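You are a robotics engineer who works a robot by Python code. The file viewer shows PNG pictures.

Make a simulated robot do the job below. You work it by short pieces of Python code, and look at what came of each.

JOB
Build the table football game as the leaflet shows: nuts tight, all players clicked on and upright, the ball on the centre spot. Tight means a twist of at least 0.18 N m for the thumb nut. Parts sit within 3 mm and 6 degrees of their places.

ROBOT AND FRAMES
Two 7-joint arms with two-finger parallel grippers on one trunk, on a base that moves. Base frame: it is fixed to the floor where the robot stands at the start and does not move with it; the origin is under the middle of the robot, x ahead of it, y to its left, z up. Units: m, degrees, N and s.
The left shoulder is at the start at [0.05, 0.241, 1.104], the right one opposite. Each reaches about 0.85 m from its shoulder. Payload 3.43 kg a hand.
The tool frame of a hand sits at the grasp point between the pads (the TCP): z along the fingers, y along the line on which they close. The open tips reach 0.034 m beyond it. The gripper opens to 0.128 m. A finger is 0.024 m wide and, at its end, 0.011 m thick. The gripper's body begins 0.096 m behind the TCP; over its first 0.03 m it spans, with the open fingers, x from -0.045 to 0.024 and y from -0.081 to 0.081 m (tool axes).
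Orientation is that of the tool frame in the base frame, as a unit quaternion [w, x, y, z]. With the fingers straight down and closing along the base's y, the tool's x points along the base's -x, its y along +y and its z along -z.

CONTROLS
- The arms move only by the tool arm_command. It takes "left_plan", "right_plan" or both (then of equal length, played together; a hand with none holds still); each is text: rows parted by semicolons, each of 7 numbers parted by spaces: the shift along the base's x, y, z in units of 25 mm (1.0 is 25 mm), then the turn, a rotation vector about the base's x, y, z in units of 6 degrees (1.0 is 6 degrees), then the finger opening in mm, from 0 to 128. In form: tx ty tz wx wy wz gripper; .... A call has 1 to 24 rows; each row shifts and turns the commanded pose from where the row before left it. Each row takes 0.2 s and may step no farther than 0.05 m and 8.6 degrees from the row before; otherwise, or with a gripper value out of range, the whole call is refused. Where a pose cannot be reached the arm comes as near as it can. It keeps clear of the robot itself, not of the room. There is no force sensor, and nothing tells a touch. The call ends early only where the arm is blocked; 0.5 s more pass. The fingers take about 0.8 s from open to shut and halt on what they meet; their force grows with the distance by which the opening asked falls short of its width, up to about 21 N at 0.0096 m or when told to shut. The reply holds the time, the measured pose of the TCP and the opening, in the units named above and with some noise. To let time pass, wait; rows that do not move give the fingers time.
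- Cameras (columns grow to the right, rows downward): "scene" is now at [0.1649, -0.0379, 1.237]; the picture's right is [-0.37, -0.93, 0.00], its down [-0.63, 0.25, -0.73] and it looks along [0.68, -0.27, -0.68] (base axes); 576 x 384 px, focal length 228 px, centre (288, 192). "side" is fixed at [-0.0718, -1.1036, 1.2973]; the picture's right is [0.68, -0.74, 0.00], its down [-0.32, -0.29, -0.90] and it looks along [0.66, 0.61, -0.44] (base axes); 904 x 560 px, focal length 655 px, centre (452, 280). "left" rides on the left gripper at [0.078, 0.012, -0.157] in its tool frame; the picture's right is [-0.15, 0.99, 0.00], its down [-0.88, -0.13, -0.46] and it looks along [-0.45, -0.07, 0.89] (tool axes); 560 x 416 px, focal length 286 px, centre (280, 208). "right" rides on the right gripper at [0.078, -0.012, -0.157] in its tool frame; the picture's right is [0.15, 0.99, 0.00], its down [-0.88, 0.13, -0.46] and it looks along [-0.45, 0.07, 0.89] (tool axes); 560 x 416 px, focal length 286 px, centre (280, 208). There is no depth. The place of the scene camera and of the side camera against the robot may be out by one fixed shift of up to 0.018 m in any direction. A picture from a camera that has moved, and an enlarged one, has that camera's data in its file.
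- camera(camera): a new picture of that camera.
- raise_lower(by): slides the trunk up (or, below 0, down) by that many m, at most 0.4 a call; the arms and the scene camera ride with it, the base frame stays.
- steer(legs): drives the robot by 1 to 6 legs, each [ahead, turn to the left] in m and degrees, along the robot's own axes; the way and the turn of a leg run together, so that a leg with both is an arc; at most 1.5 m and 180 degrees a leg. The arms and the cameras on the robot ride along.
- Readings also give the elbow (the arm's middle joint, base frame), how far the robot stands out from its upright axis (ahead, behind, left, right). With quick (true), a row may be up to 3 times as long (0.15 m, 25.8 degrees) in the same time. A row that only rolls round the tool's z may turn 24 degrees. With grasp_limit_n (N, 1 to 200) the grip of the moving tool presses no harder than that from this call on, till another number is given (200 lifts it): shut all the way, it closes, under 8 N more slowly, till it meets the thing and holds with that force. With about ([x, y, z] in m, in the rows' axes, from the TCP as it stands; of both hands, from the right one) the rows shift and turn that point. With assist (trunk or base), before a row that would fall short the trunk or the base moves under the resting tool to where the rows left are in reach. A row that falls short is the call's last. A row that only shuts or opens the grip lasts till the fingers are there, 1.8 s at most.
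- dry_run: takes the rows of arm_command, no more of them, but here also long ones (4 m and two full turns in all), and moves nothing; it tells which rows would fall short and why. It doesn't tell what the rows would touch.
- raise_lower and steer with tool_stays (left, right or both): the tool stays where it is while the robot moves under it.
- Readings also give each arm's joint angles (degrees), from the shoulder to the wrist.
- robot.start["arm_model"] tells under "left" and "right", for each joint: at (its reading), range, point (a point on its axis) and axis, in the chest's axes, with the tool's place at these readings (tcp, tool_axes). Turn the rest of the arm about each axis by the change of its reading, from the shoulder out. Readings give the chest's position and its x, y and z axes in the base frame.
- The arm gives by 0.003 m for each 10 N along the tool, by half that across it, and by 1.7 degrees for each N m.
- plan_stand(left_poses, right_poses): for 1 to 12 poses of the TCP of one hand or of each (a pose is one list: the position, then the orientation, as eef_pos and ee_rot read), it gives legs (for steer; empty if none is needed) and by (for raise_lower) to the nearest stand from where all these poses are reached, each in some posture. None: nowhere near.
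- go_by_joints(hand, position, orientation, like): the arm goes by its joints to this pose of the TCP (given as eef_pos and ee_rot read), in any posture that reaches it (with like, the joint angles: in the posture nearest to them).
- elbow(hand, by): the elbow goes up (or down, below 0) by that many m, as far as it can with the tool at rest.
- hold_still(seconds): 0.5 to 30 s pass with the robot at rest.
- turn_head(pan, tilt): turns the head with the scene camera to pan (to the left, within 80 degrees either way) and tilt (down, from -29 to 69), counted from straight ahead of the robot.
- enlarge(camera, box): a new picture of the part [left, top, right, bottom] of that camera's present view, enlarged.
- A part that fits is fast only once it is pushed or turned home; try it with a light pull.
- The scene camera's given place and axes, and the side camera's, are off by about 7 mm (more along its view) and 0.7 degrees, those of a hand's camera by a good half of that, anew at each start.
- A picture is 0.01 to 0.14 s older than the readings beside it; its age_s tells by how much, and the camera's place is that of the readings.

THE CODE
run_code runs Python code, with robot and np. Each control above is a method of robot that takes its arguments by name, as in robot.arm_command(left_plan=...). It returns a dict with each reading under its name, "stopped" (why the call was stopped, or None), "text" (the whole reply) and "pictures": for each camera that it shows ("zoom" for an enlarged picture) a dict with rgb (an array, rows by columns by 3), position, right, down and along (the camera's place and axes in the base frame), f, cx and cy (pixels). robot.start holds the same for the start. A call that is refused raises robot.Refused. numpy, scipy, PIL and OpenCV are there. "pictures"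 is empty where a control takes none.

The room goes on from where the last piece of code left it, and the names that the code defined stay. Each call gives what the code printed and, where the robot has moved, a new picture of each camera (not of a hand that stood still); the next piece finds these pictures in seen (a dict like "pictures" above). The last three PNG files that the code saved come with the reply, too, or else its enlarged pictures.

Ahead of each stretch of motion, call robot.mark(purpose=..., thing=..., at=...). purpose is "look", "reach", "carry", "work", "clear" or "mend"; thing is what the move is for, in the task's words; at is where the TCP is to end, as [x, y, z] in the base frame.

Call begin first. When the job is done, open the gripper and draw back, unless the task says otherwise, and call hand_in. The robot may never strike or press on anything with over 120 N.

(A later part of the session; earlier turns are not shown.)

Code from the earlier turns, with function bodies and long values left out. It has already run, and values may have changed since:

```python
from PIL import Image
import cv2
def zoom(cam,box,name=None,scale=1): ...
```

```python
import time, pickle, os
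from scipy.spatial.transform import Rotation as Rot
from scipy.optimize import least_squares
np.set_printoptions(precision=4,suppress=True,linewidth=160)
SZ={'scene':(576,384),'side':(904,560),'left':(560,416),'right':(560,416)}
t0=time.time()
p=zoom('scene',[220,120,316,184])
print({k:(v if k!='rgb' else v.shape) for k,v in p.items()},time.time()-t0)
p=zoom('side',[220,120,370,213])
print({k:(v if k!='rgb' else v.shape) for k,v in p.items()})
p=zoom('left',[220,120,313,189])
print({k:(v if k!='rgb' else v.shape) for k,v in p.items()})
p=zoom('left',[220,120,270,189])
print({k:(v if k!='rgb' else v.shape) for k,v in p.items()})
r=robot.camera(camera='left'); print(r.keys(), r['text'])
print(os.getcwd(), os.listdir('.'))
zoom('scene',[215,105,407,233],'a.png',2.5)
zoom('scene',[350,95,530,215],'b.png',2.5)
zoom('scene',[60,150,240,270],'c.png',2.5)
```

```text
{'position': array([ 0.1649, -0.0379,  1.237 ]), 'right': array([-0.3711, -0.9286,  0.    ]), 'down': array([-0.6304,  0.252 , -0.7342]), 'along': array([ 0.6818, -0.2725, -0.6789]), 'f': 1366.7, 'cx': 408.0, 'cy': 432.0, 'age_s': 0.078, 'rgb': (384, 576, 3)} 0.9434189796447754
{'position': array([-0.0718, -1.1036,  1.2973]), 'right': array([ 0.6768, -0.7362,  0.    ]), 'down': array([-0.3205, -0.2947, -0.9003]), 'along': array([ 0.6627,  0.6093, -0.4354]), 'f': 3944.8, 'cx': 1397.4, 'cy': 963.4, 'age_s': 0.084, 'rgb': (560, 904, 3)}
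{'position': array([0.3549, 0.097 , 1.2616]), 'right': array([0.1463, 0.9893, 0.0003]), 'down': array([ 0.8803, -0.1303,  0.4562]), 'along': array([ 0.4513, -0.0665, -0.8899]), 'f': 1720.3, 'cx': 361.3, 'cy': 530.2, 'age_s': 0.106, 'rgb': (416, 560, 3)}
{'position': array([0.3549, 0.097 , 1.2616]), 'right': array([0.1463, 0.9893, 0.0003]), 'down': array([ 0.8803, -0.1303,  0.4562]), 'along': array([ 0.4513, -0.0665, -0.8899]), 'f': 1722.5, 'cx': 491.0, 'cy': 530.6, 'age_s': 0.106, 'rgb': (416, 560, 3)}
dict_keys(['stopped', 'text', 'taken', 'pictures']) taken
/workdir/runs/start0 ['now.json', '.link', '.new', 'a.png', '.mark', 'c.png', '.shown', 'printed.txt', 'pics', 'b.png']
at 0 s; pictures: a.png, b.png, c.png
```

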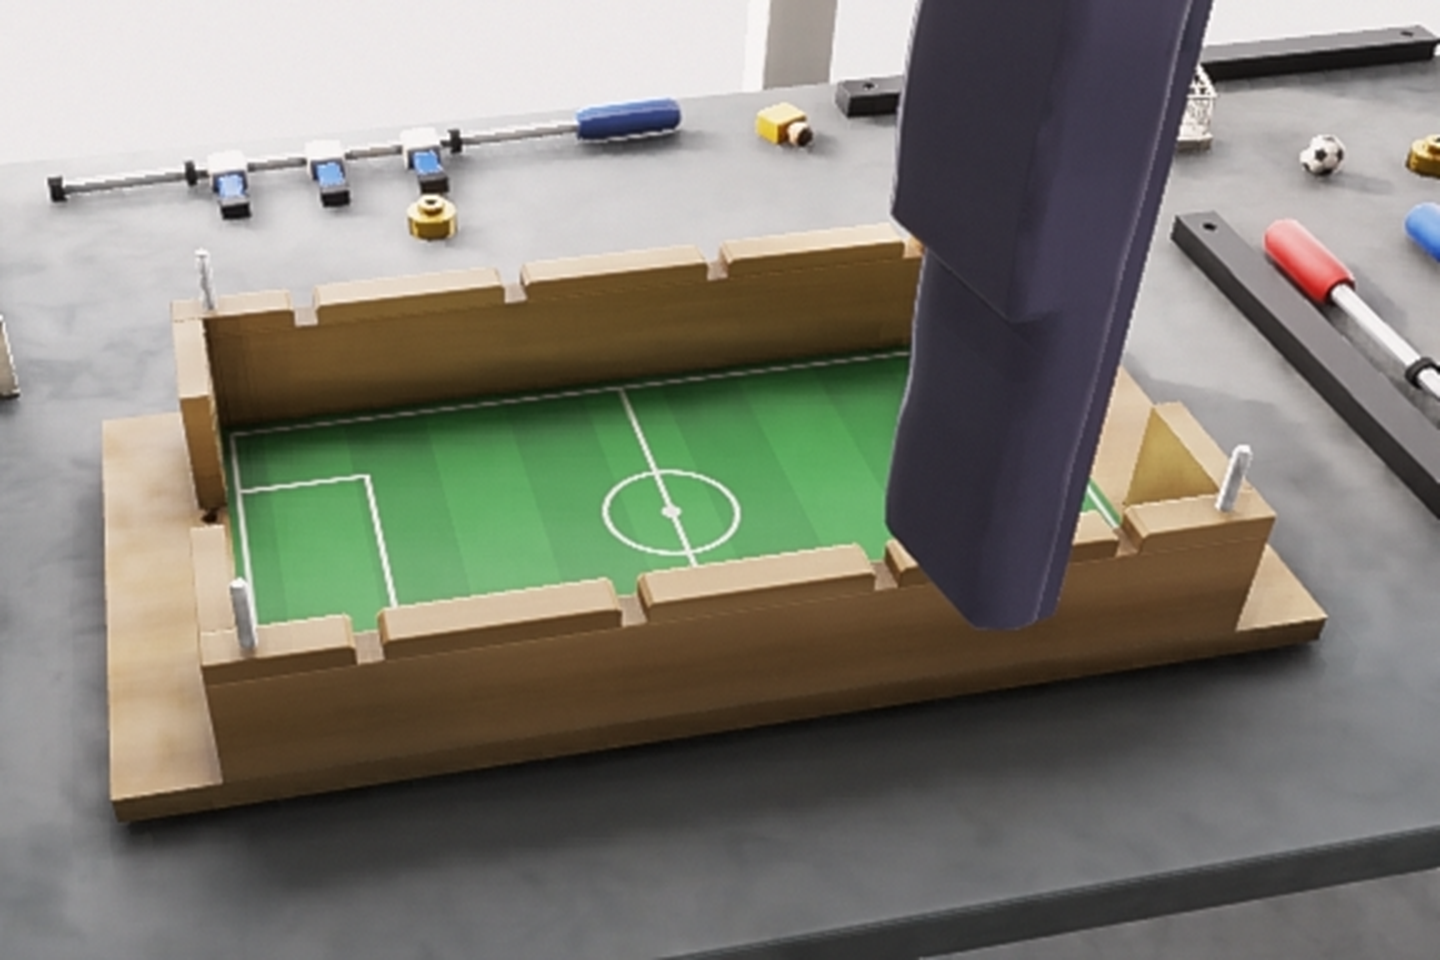

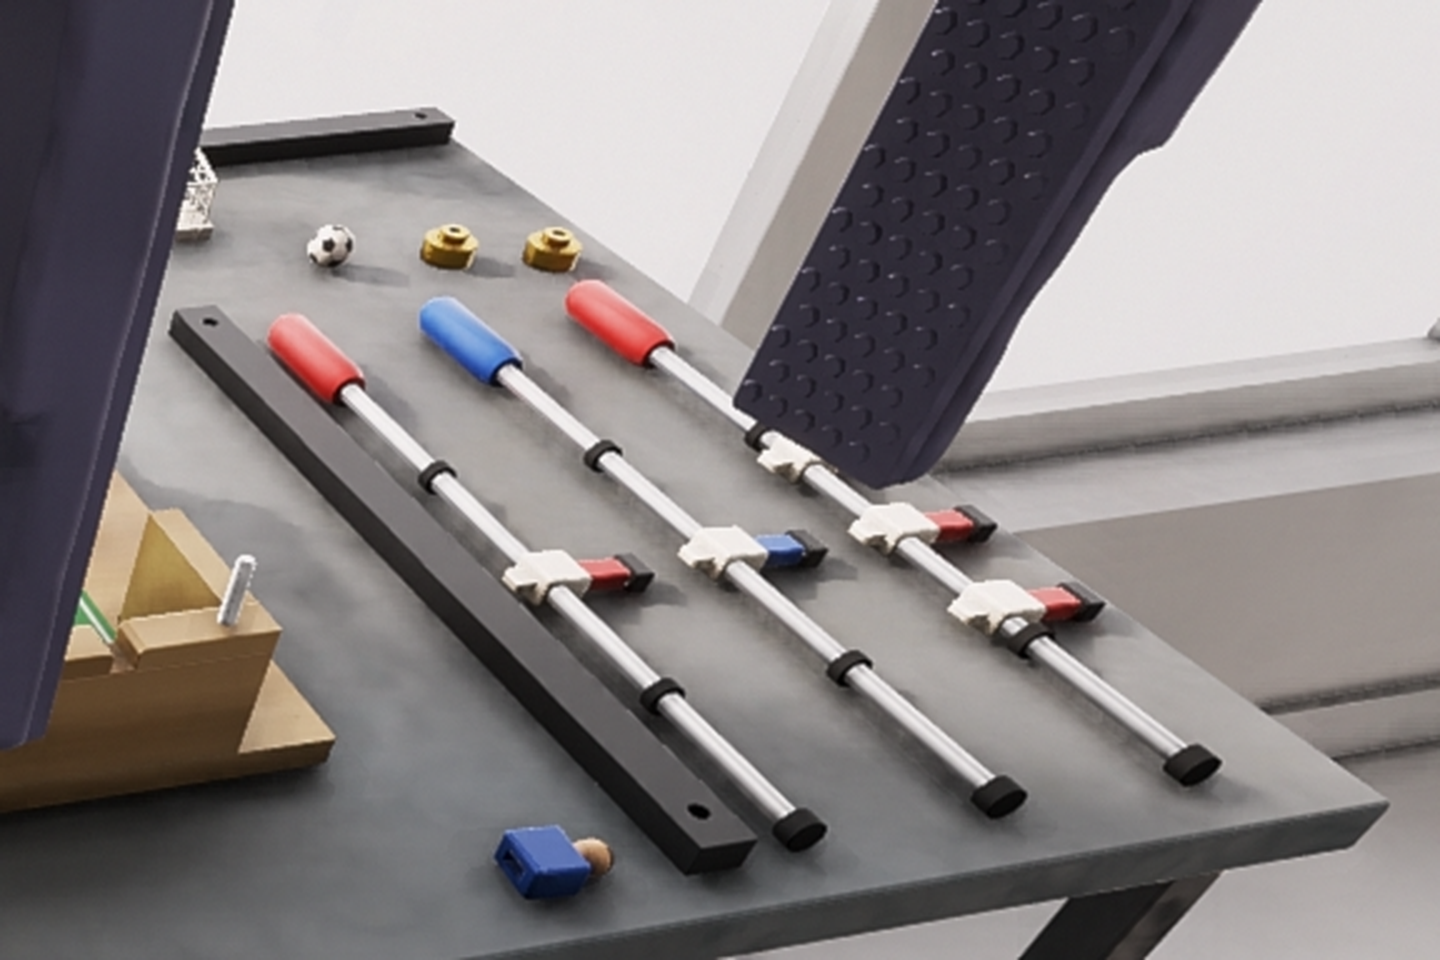

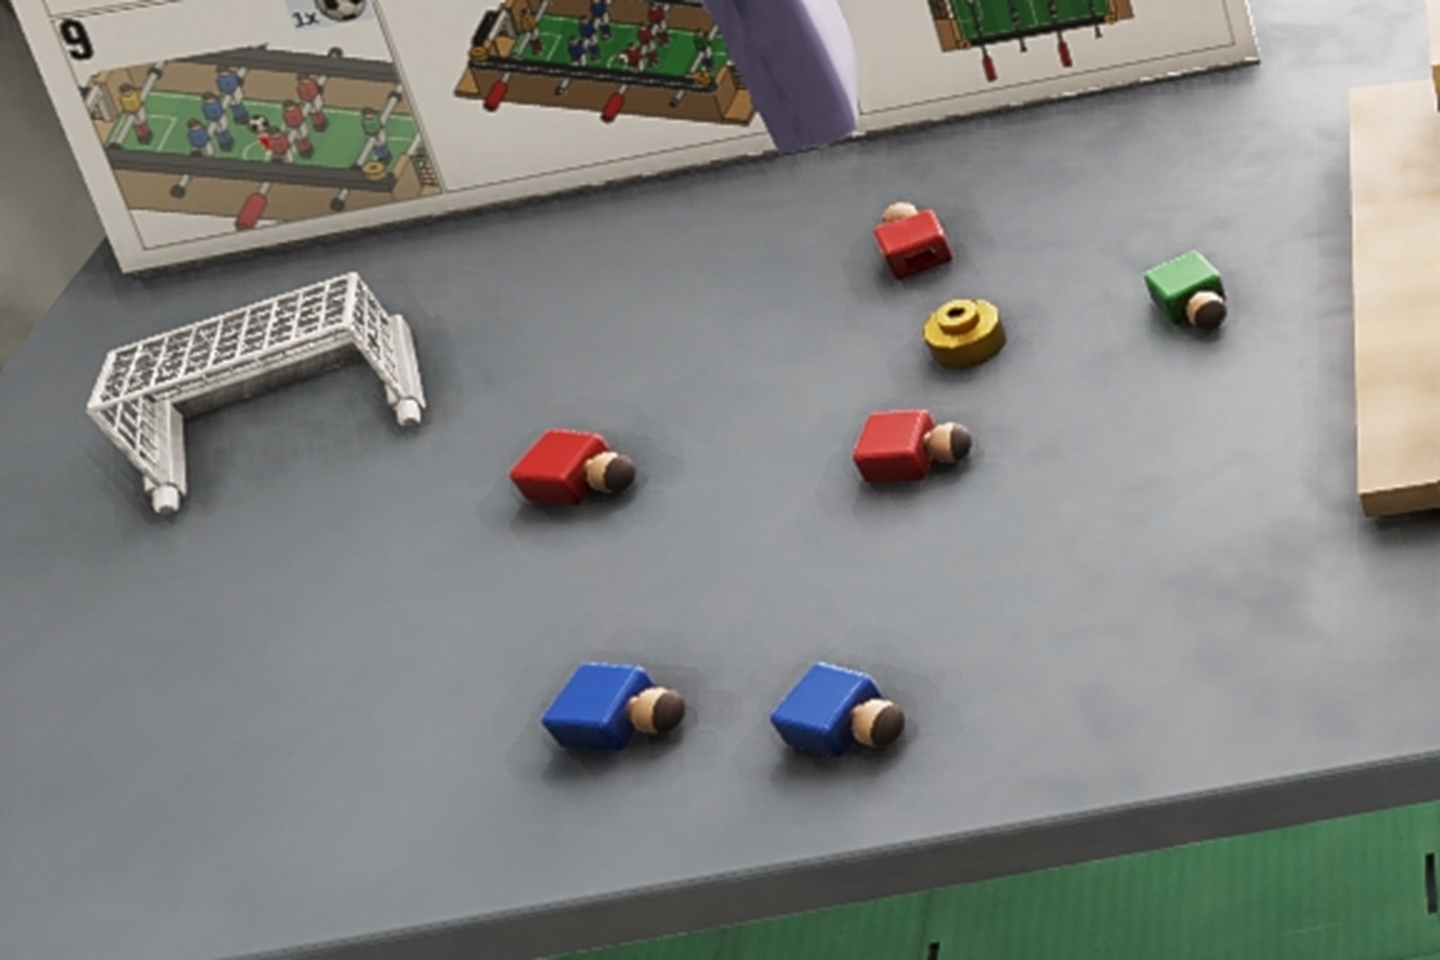

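```python
from PIL import ImageDraw, ImageFont
def q2R(q): return Rot.from_quat([q[1],q[2],q[3],q[0]]).as_matrix()
def R2q(R):
    q=Rot.from_matrix(R).as_quat(); return [float(q[3]),float(q[0]),float(q[1]),float(q[2])]
def rv(v,deg=True): return Rot.from_rotvec(np.array(v,float),degrees=deg).as_matrix()
def unit(v): v=np.array(v,float); return v/np.linalg.norm(v)
def ortho(R):
    U,_,V=np.linalg.svd(R); return U@V
F0={'scene':227.8,'side':655.1,'left':285.7,'right':285.7}
PICS={}
ST=dict(robot.start)
def grab(cam,box=None,k=6,name=None):
    """mosaic of enlarged pictures over box (native px) at k times"""
    W,H=SZ[cam]
    if box is None: box=[0,0,W,H]
    x0,y0,x1,y1=[int(round(b)) for b in box]
    x0=max(0,x0);y0=max(0,y0);x1=min(W,x1);y1=min(H,y1)
    tw=int(W//k); th=int(H//k)
    out=np.zeros((int((y1-y0)*k),int((x1-x0)*k),3),np.uint8)
    nx=max(1,int(np.ceil((x1-x0)/(tw-1)))); ny=max(1,int(np.ceil((y1-y0)/(th-1))))
    xs=np.linspace(x0,x1-tw,nx) if nx>1 else [(x0+x1-tw)/2]
    ys=np.linspace(y0,y1-th,ny) if ny>1 else [(y0+y1-th)/2]
    f=F0[cam]*k; cx=(W/2-x0)*k; cy=(H/2-y0)*k
    for y in ys:
        for x in xs:
            x=int(np.clip(round(x),0,W-tw)); y=int(np.clip(round(y),0,H-th))
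            p=robot.enlarge(camera=cam,box=[x,y,x+tw,y+th])['pictures']['zoom']
            s=f/p['f']
            M=np.array([[s,0,cx-0.5-s*(p['cx']-0.5)],[0,s,cy-0.5-s*(p['cy']-0.5)]])
            w=cv2.warpAffine(p['rgb'],M,(out.shape[1],out.shape[0]),flags=cv2.INTER_CUBIC,borderMode=cv2.BORDER_REPLICATE)
            m=cv2.warpAffine(np.ones(p['rgb'].shape[:2],np.uint8),M,(out.shape[1],out.shape[0]),flags=cv2.INTER_NEAREST)
            out[m>0]=w[m>0]
    P=dict(cam=cam,rgb=out,f=f,cx=cx,cy=cy,k=k,x0=x0,y0=y0,pos=np.array(p['position']),R=ortho(np.array([p['right'],p['down'],p['along']]).T),st={a:b for a,b in ST.items() if a not in('pictures','text','arm_model')})
    if name: PICS[name]=P; P['name']=name
    return P
t0=time.time()
S0=grab('side',[150,160,830,540],6,'S0')
C0=grab('scene',[0,100,530,300],6,'C0')
L0=grab('left',[0,150,500,340],6,'L0')
R0=grab('right',[0,110,420,320],6,'R0')
print(time.time()-t0)
Image.fromarray(L0['rgb']).resize((1500,570)).save('a.png')
Image.fromarray(R0['rgb']).resize((1260,630)).save('b.png')
```

```text
105.13807201385498
at 0 s; pictures: a.png, b.png
```

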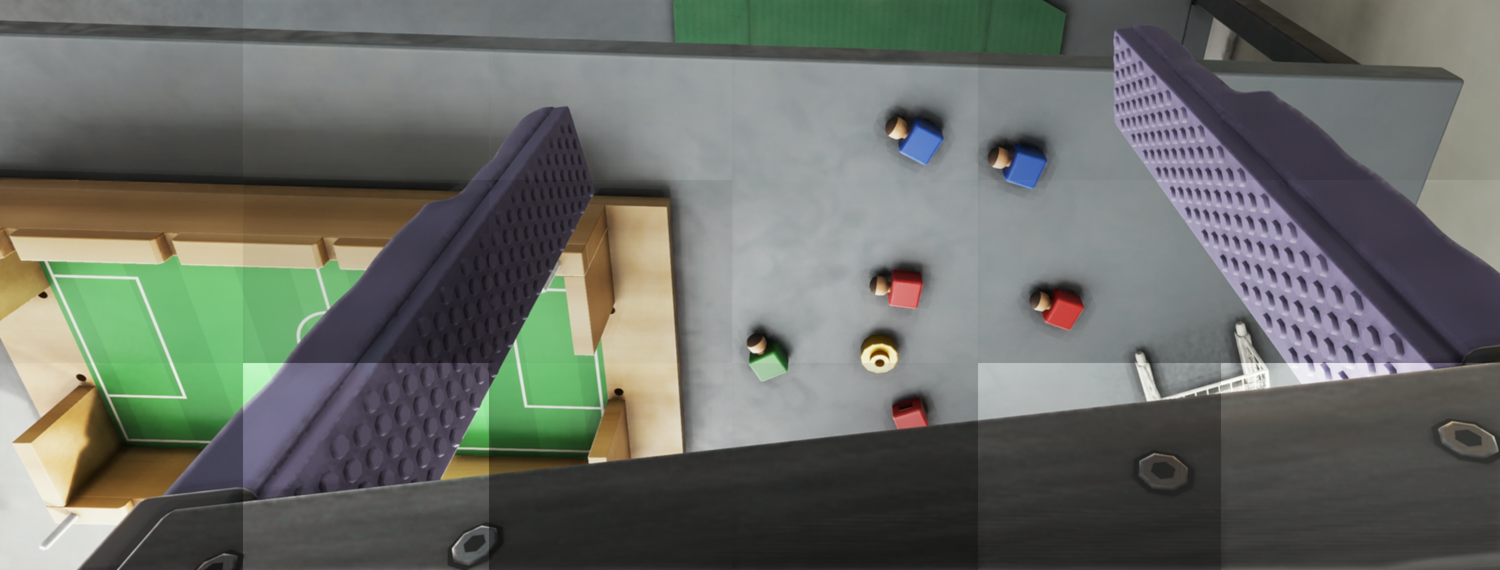

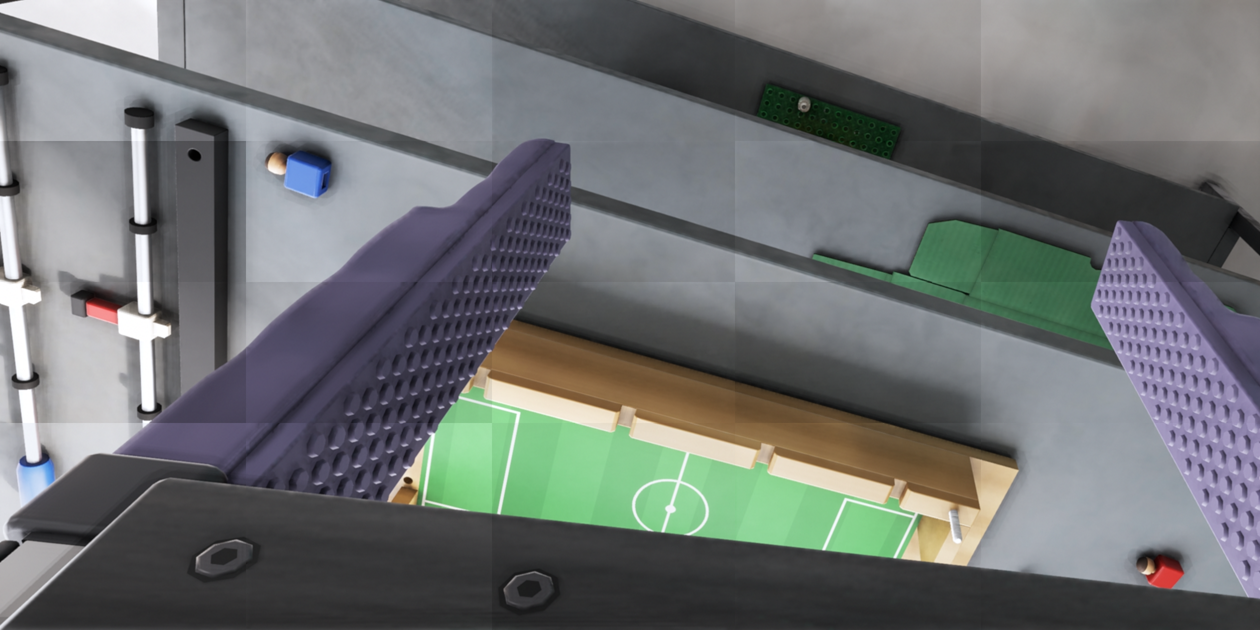

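```python
try: FONT=ImageFont.truetype('DejaVuSans.ttf',13)
except Exception as e: FONT=ImageFont.load_default(); print('nofont')
LV={}
def view(P,box=None,name='a.png',width=1400,marks=None,lines=None,gamma=1.0,ret=False):
    """box in mosaic px. Saves crop scaled; LV[name] maps view px -> mosaic px"""
    im=P['rgb']; H,W=im.shape[:2]
    if box is None: box=[0,0,W,H]
    x0,y0,x1,y1=[float(b) for b in box]
    s=min(width/(x1-x0),1000/(y1-y0))
    M=np.array([[s,0,s*(0.5-x0)-0.5],[0,s,s*(0.5-y0)-0.5]])
    src=im if s>0.7 else cv2.GaussianBlur(im,(0,0),0.4/s)
    o=cv2.warpAffine(src,M,(int((x1-x0)*s),int((y1-y0)*s)),flags=cv2.INTER_CUBIC)
    if gamma!=1: o=(255*(o/255.)**gamma).astype(np.uint8)
    o=np.ascontiguousarray(o)
    T=lambda u:(int(round(((u[0]-x0)*s-0.5)*16)),int(round(((u[1]-y0)*s-0.5)*16)))
    if lines is not None:
        for ln in lines:
            col=(255,0,255)
            if isinstance(ln,tuple): ln,col=ln
            uv=proj(P,np.array(ln))
            if np.abs(uv).max()>2e4: continue
            for a,b in zip(uv[:-1],uv[1:]): cv2.line(o,T(a),T(b),col,1,cv2.LINE_AA,4)
    if marks is not None:
        for m in marks:
            u=proj(P,np.array(m)) if len(m)==3 else m
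            if np.abs(u).max()>2e4: continue
            c=T(u); cv2.line(o,(c[0]-96,c[1]),(c[0]+96,c[1]),(0,255,255),1,cv2.LINE_AA,4); cv2.line(o,(c[0],c[1]-96),(c[0],c[1]+96),(0,255,255),1,cv2.LINE_AA,4)
    LV[name]=(P,x0,y0,s)
    if ret: return o
    Image.fromarray(o).save(name)
def px(name,u,v):
    P,x0,y0,s=LV[name]; return (P,np.array([x0+u/s,y0+v/s]))
CORR={c:np.zeros(6) for c in SZ}   # camera-frame corrections: shift (m), rotvec (rad)
def campose(P,corr=None):
    c=(corr or CORR)[P['cam']]
    return P['pos']+P['R']@c[:3], P['R']@Rot.from_rotvec(c[3:]).as_matrix()
def proj(P,X,corr=None):
    o,R=campose(P,corr); d=(np.array(X)-o)@R
    return np.stack([P['cx']+P['f']*d[...,0]/d[...,2],P['cy']+P['f']*d[...,1]/d[...,2]],-1)
def ray(P,uv,corr=None):
    o,R=campose(P,corr); return o,unit(R@np.array([(uv[0]-P['cx'])/P['f'],(uv[1]-P['cy'])/P['f'],1]))
def onz(ob,z):
    o,d=ray(*ob); return o+d*(z-o[2])/d[2]
def onplane(ob,p,n):
    o,d=ray(*ob); return o+d*((np.array(p)-o)@n)/(d@n)
def tri(*obs):
    A=np.zeros((3,3));b=np.zeros(3);rs=[ray(*o) for o in obs]
    for o,d in rs:
        M=np.eye(3)-np.outer(d,d);A+=M;b+=M@o
    X=np.linalg.solve(A,b)
    return X,np.array([np.linalg.norm(np.cross(X-o,d)) for o,d in rs])
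view(S0,[740,120,1640,720],'a.png',1500)
view(S0,[1350,380,2280,1080],'b.png',1400)
view(C0,[1340,170,2400,720],'c.png',1590)
```

```text
nofont
at 0 s; pictures: a.png, b.png, c.png
```

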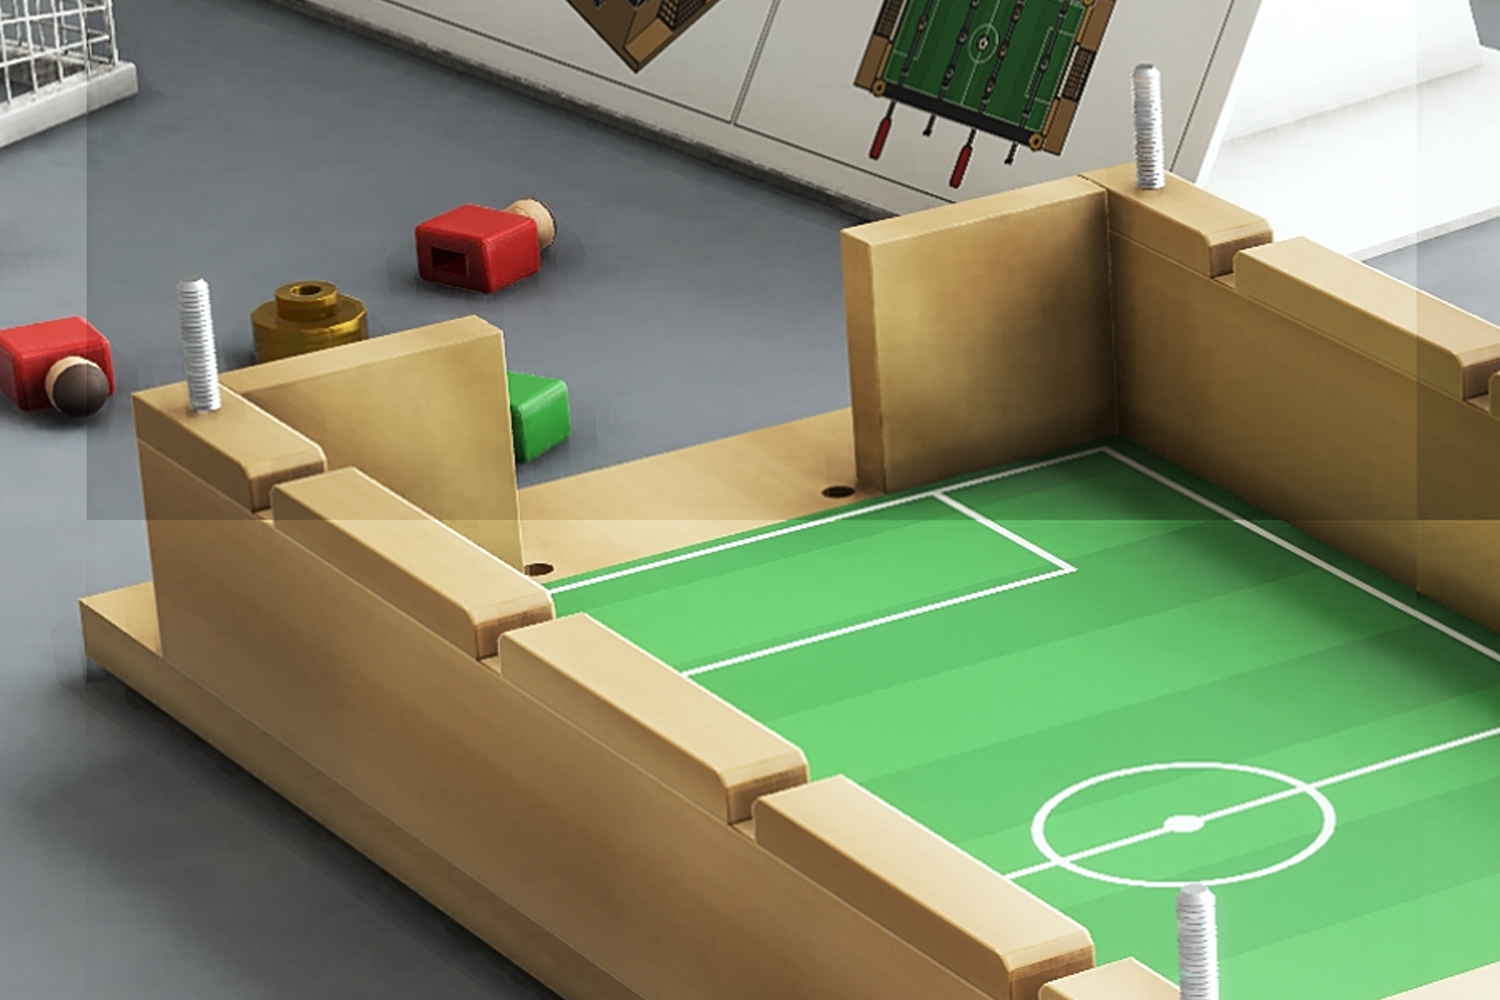

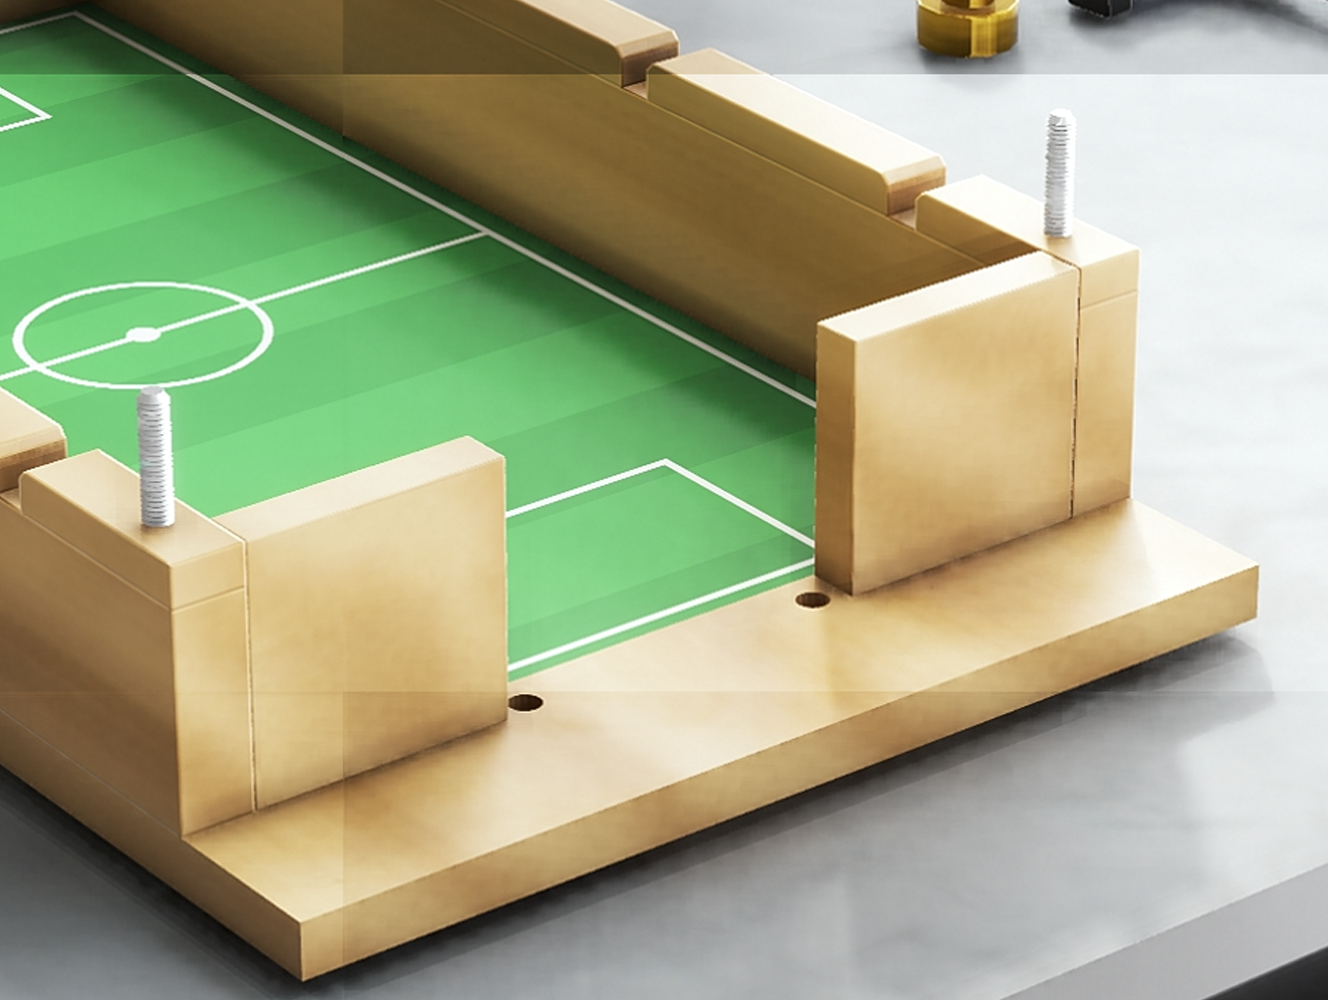

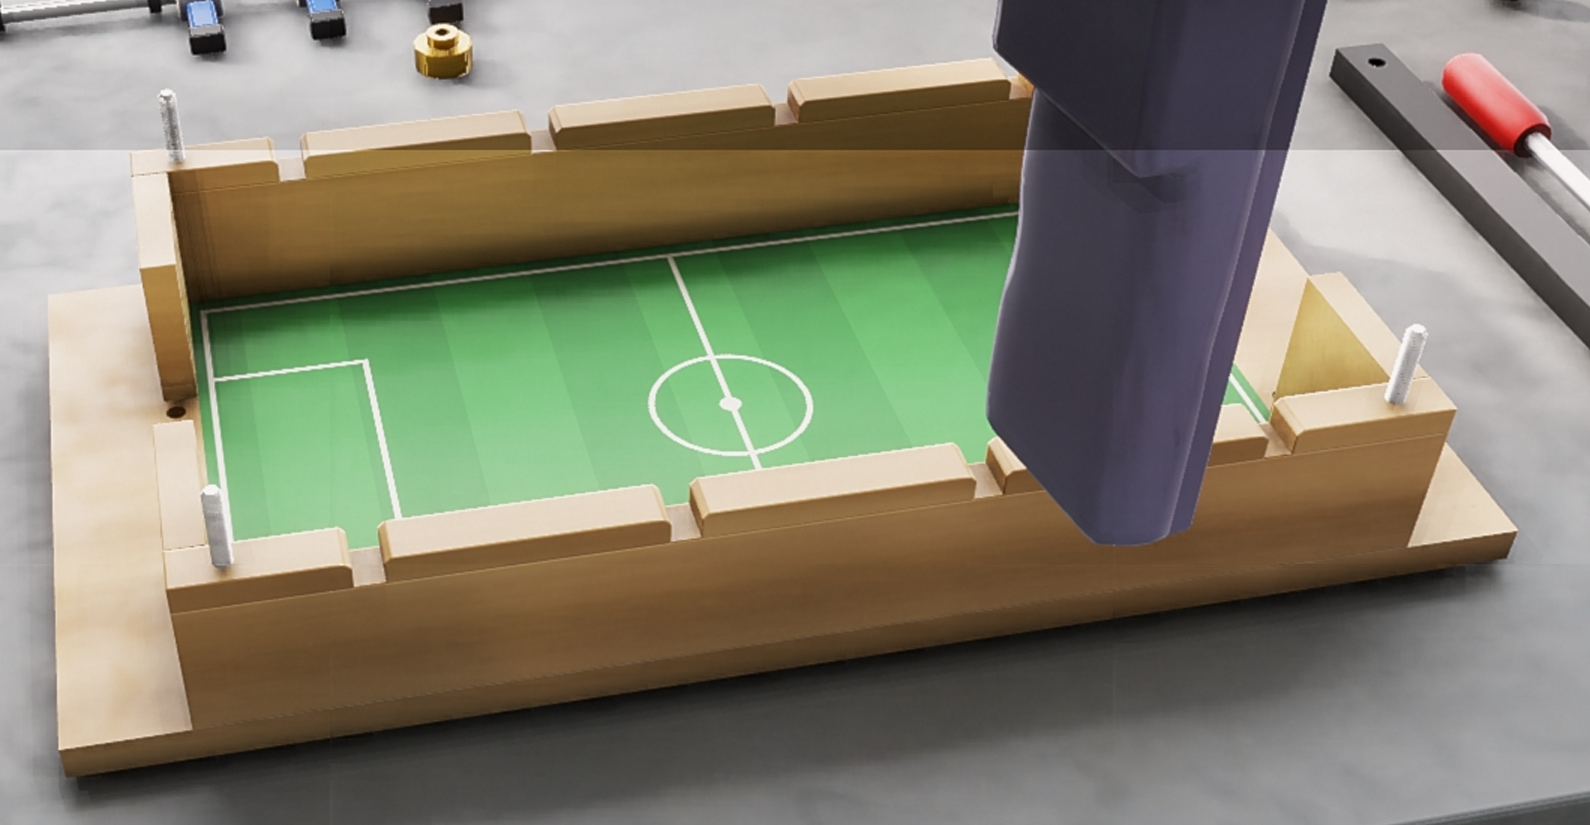

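```python
OBS=[]  # (name, P, uv)
def add(vn,**kw):
    for k,(u,v) in kw.items():
        P,uv=px(vn,u,v); OBS.append((k,P,uv))
# names: kind_XY with X in l/r , Y in n/f
add('a.png',spot=(1184,824),pc_lf=(1104,449),pb_lf=(1073,569),pe_lf=(938,493),hole_lf=(838,492),hole_ln=(537,569),stud_lf=(1146,67),stud_ln=(192,282),stud_rn=(1195,888),
    bt_ln=(79,600),wo_ln=(132,394),wb_ln=(162,657),gti_lf=(871,244),gto_lf=(841,230),gti_ln=(501,331),gto_ln=(474,315),circ_f=(1309,788),circ_n=(1057,862),gbi_lf=(886,492),nut1=(307,290))
add('b.png',spot=(143,335),pm_f=(488,233),pb_rf=(666,461),hole_rf=(813,600),hole_rn=(525,702),stud_rf=(1061,112),stud_rn=(152,390),bt_rn=(302,922),bt_rf=(1259,565),bb_rn=(304,981),bb_rf=(1256,618),
    wo_rn=(169,566),wo_rf=(1140,250),wb_rn=(183,836),wb_rf=(1130,498),gto_rf=(855,341),gti_rf=(818,322),gto_rn=(504,457),gti_rn=(468,436),gbo_rf=(853,595),gbo_rn=(507,720),circ_f=(251,304))
add('c.png',spot=(730,404),pc_lf=(203,313),pb_lf=(366,361),pe_lf=(213,380),pm_f=(670,257),hole_lf=(176,412),stud_lf=(167,92),stud_ln=(210,489),stud_rn=(1416,328),bt_ln=(58,750),bt_rn=(1517,531),bt_lf=(48,295),
    bb_ln=(66,777),bb_rn=(1508,557),wo_ln=(166,590),wo_rn=(1456,408),wo_lf=(131,153),wb_ln=(192,729),wb_rn=(1408,547),gto_lf=(140,268),gti_lf=(175,265),gto_ln=(154,424),gti_ln=(193,421),gti_rn=(1308,276),gto_rn=(1340,273),circ_f=(711,357),circ_n=(752,452),nut2=(442,33),rail1f=(1377,62))
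view(L0,[0,330,760,1140],'a.png',1000)
view(L0,[900,130,2300,960],'b.png',1500)
view(R0,[760,600,2100,1160],'c.png',1600)
```

```text
at 0 s; pictures: a.png, b.png, c.png
```

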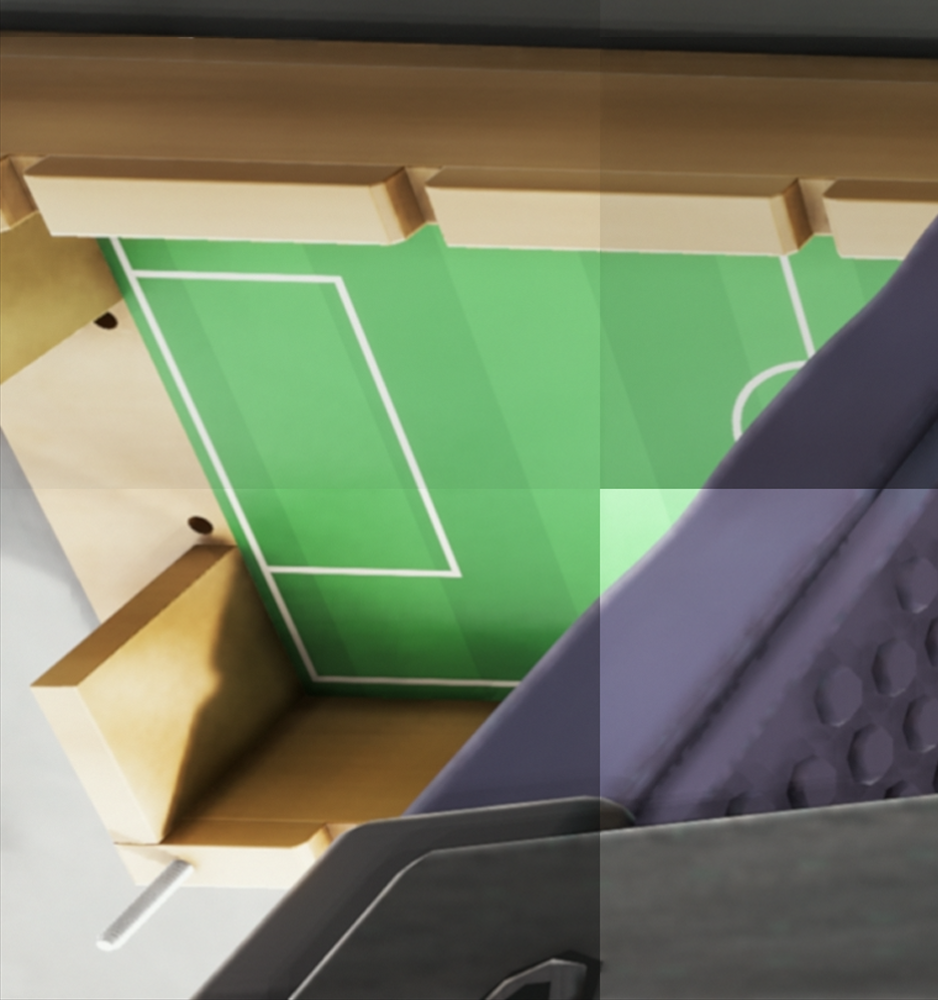

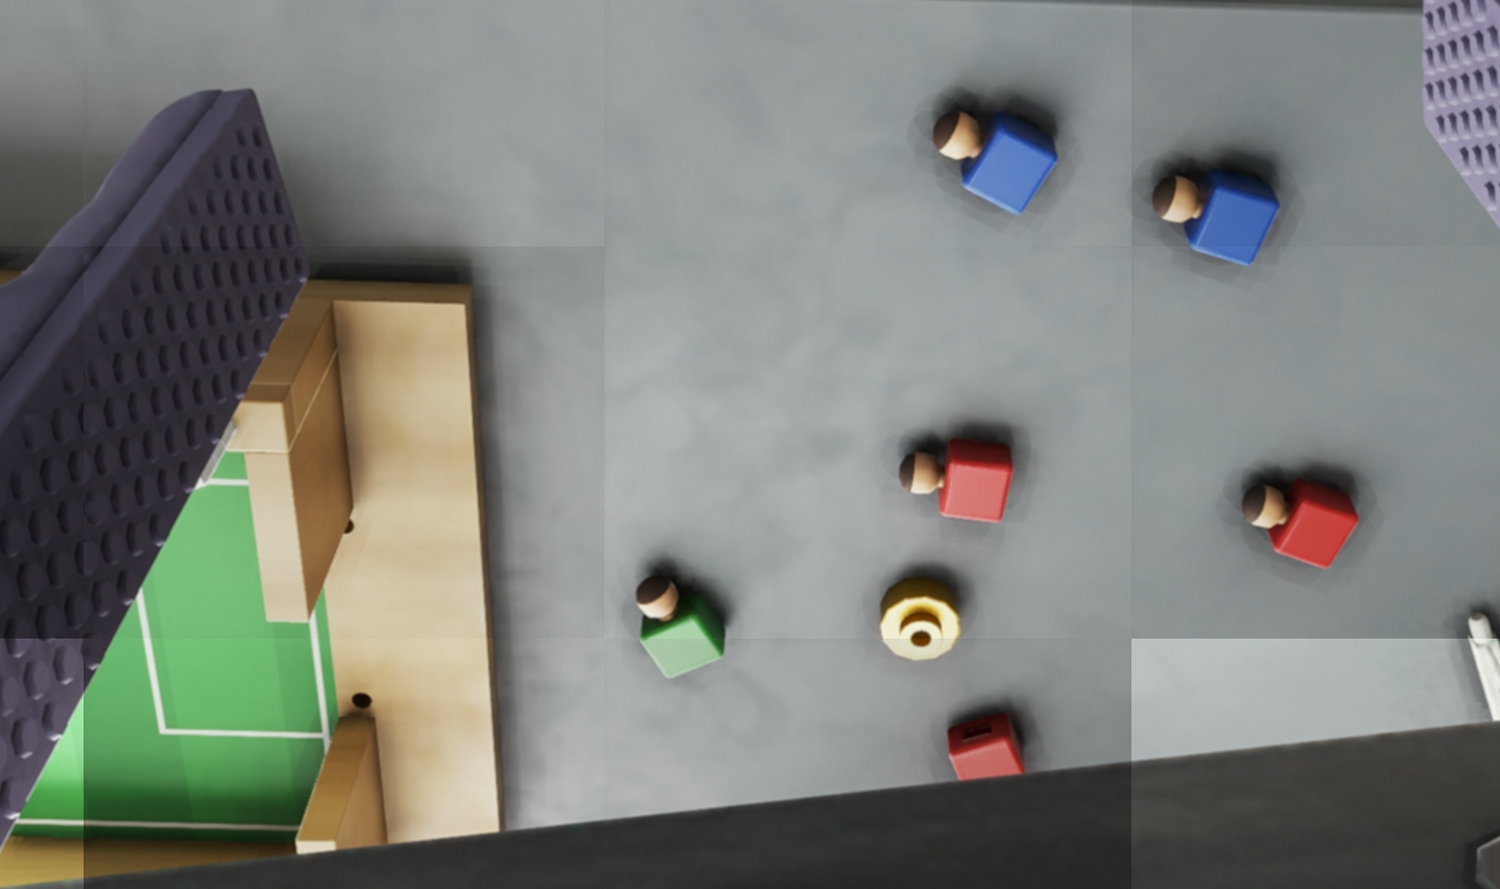

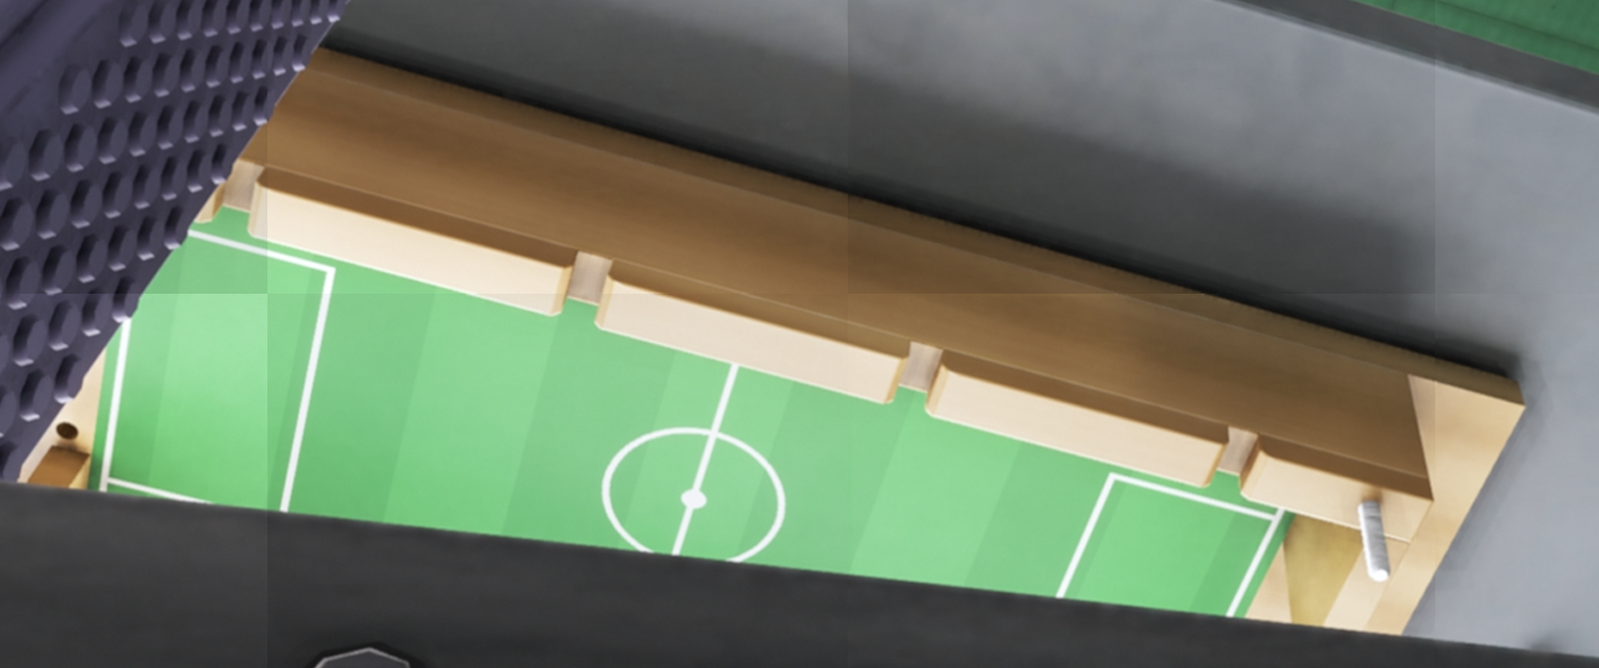

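```python
add('a.png',pe_rn=(132,273),pb_rn=(340,279),pb_rf=(458,574),pe_rf=(268,569),pc_rf=(313,679),hole_rf=(200,525),hole_rn=(105,320),gto_rf=(32,686),gti_rf=(78,686),stud_rf=(105,944),wo_rf=(137,885))
add('b.png',bt_ln=(466,304),bb_ln=(470,286),wb_ln=(333,300),wo_ln=(283,402),gto_ln=(308,622),gti_ln=(266,620),hole_lf=(362,700),pb_lf=(162,732),pe_lf=(326,736),nut1=(920,638))
add('c.png',spot=(693,499),circ_n=(715,432),pb_rn=(331,270),pb_ln=(1112,476),pe_ln=(1277,518),pe_rf=(107,481),hole_rf=(67,430),bt_ln=(1525,405),wb_ln=(1409,374),wo_ln=(1433,500),stud_ln=(1380,576))
view(S0,[2600,450,4060,1300],'a.png',1500)
view(S0,[1300,1000,2900,2250],'b.png',1400)
view(C0,[2200,20,3180,680],'c.png',1470)
```

```text
at 0 s; pictures: a.png, b.png, c.png
```

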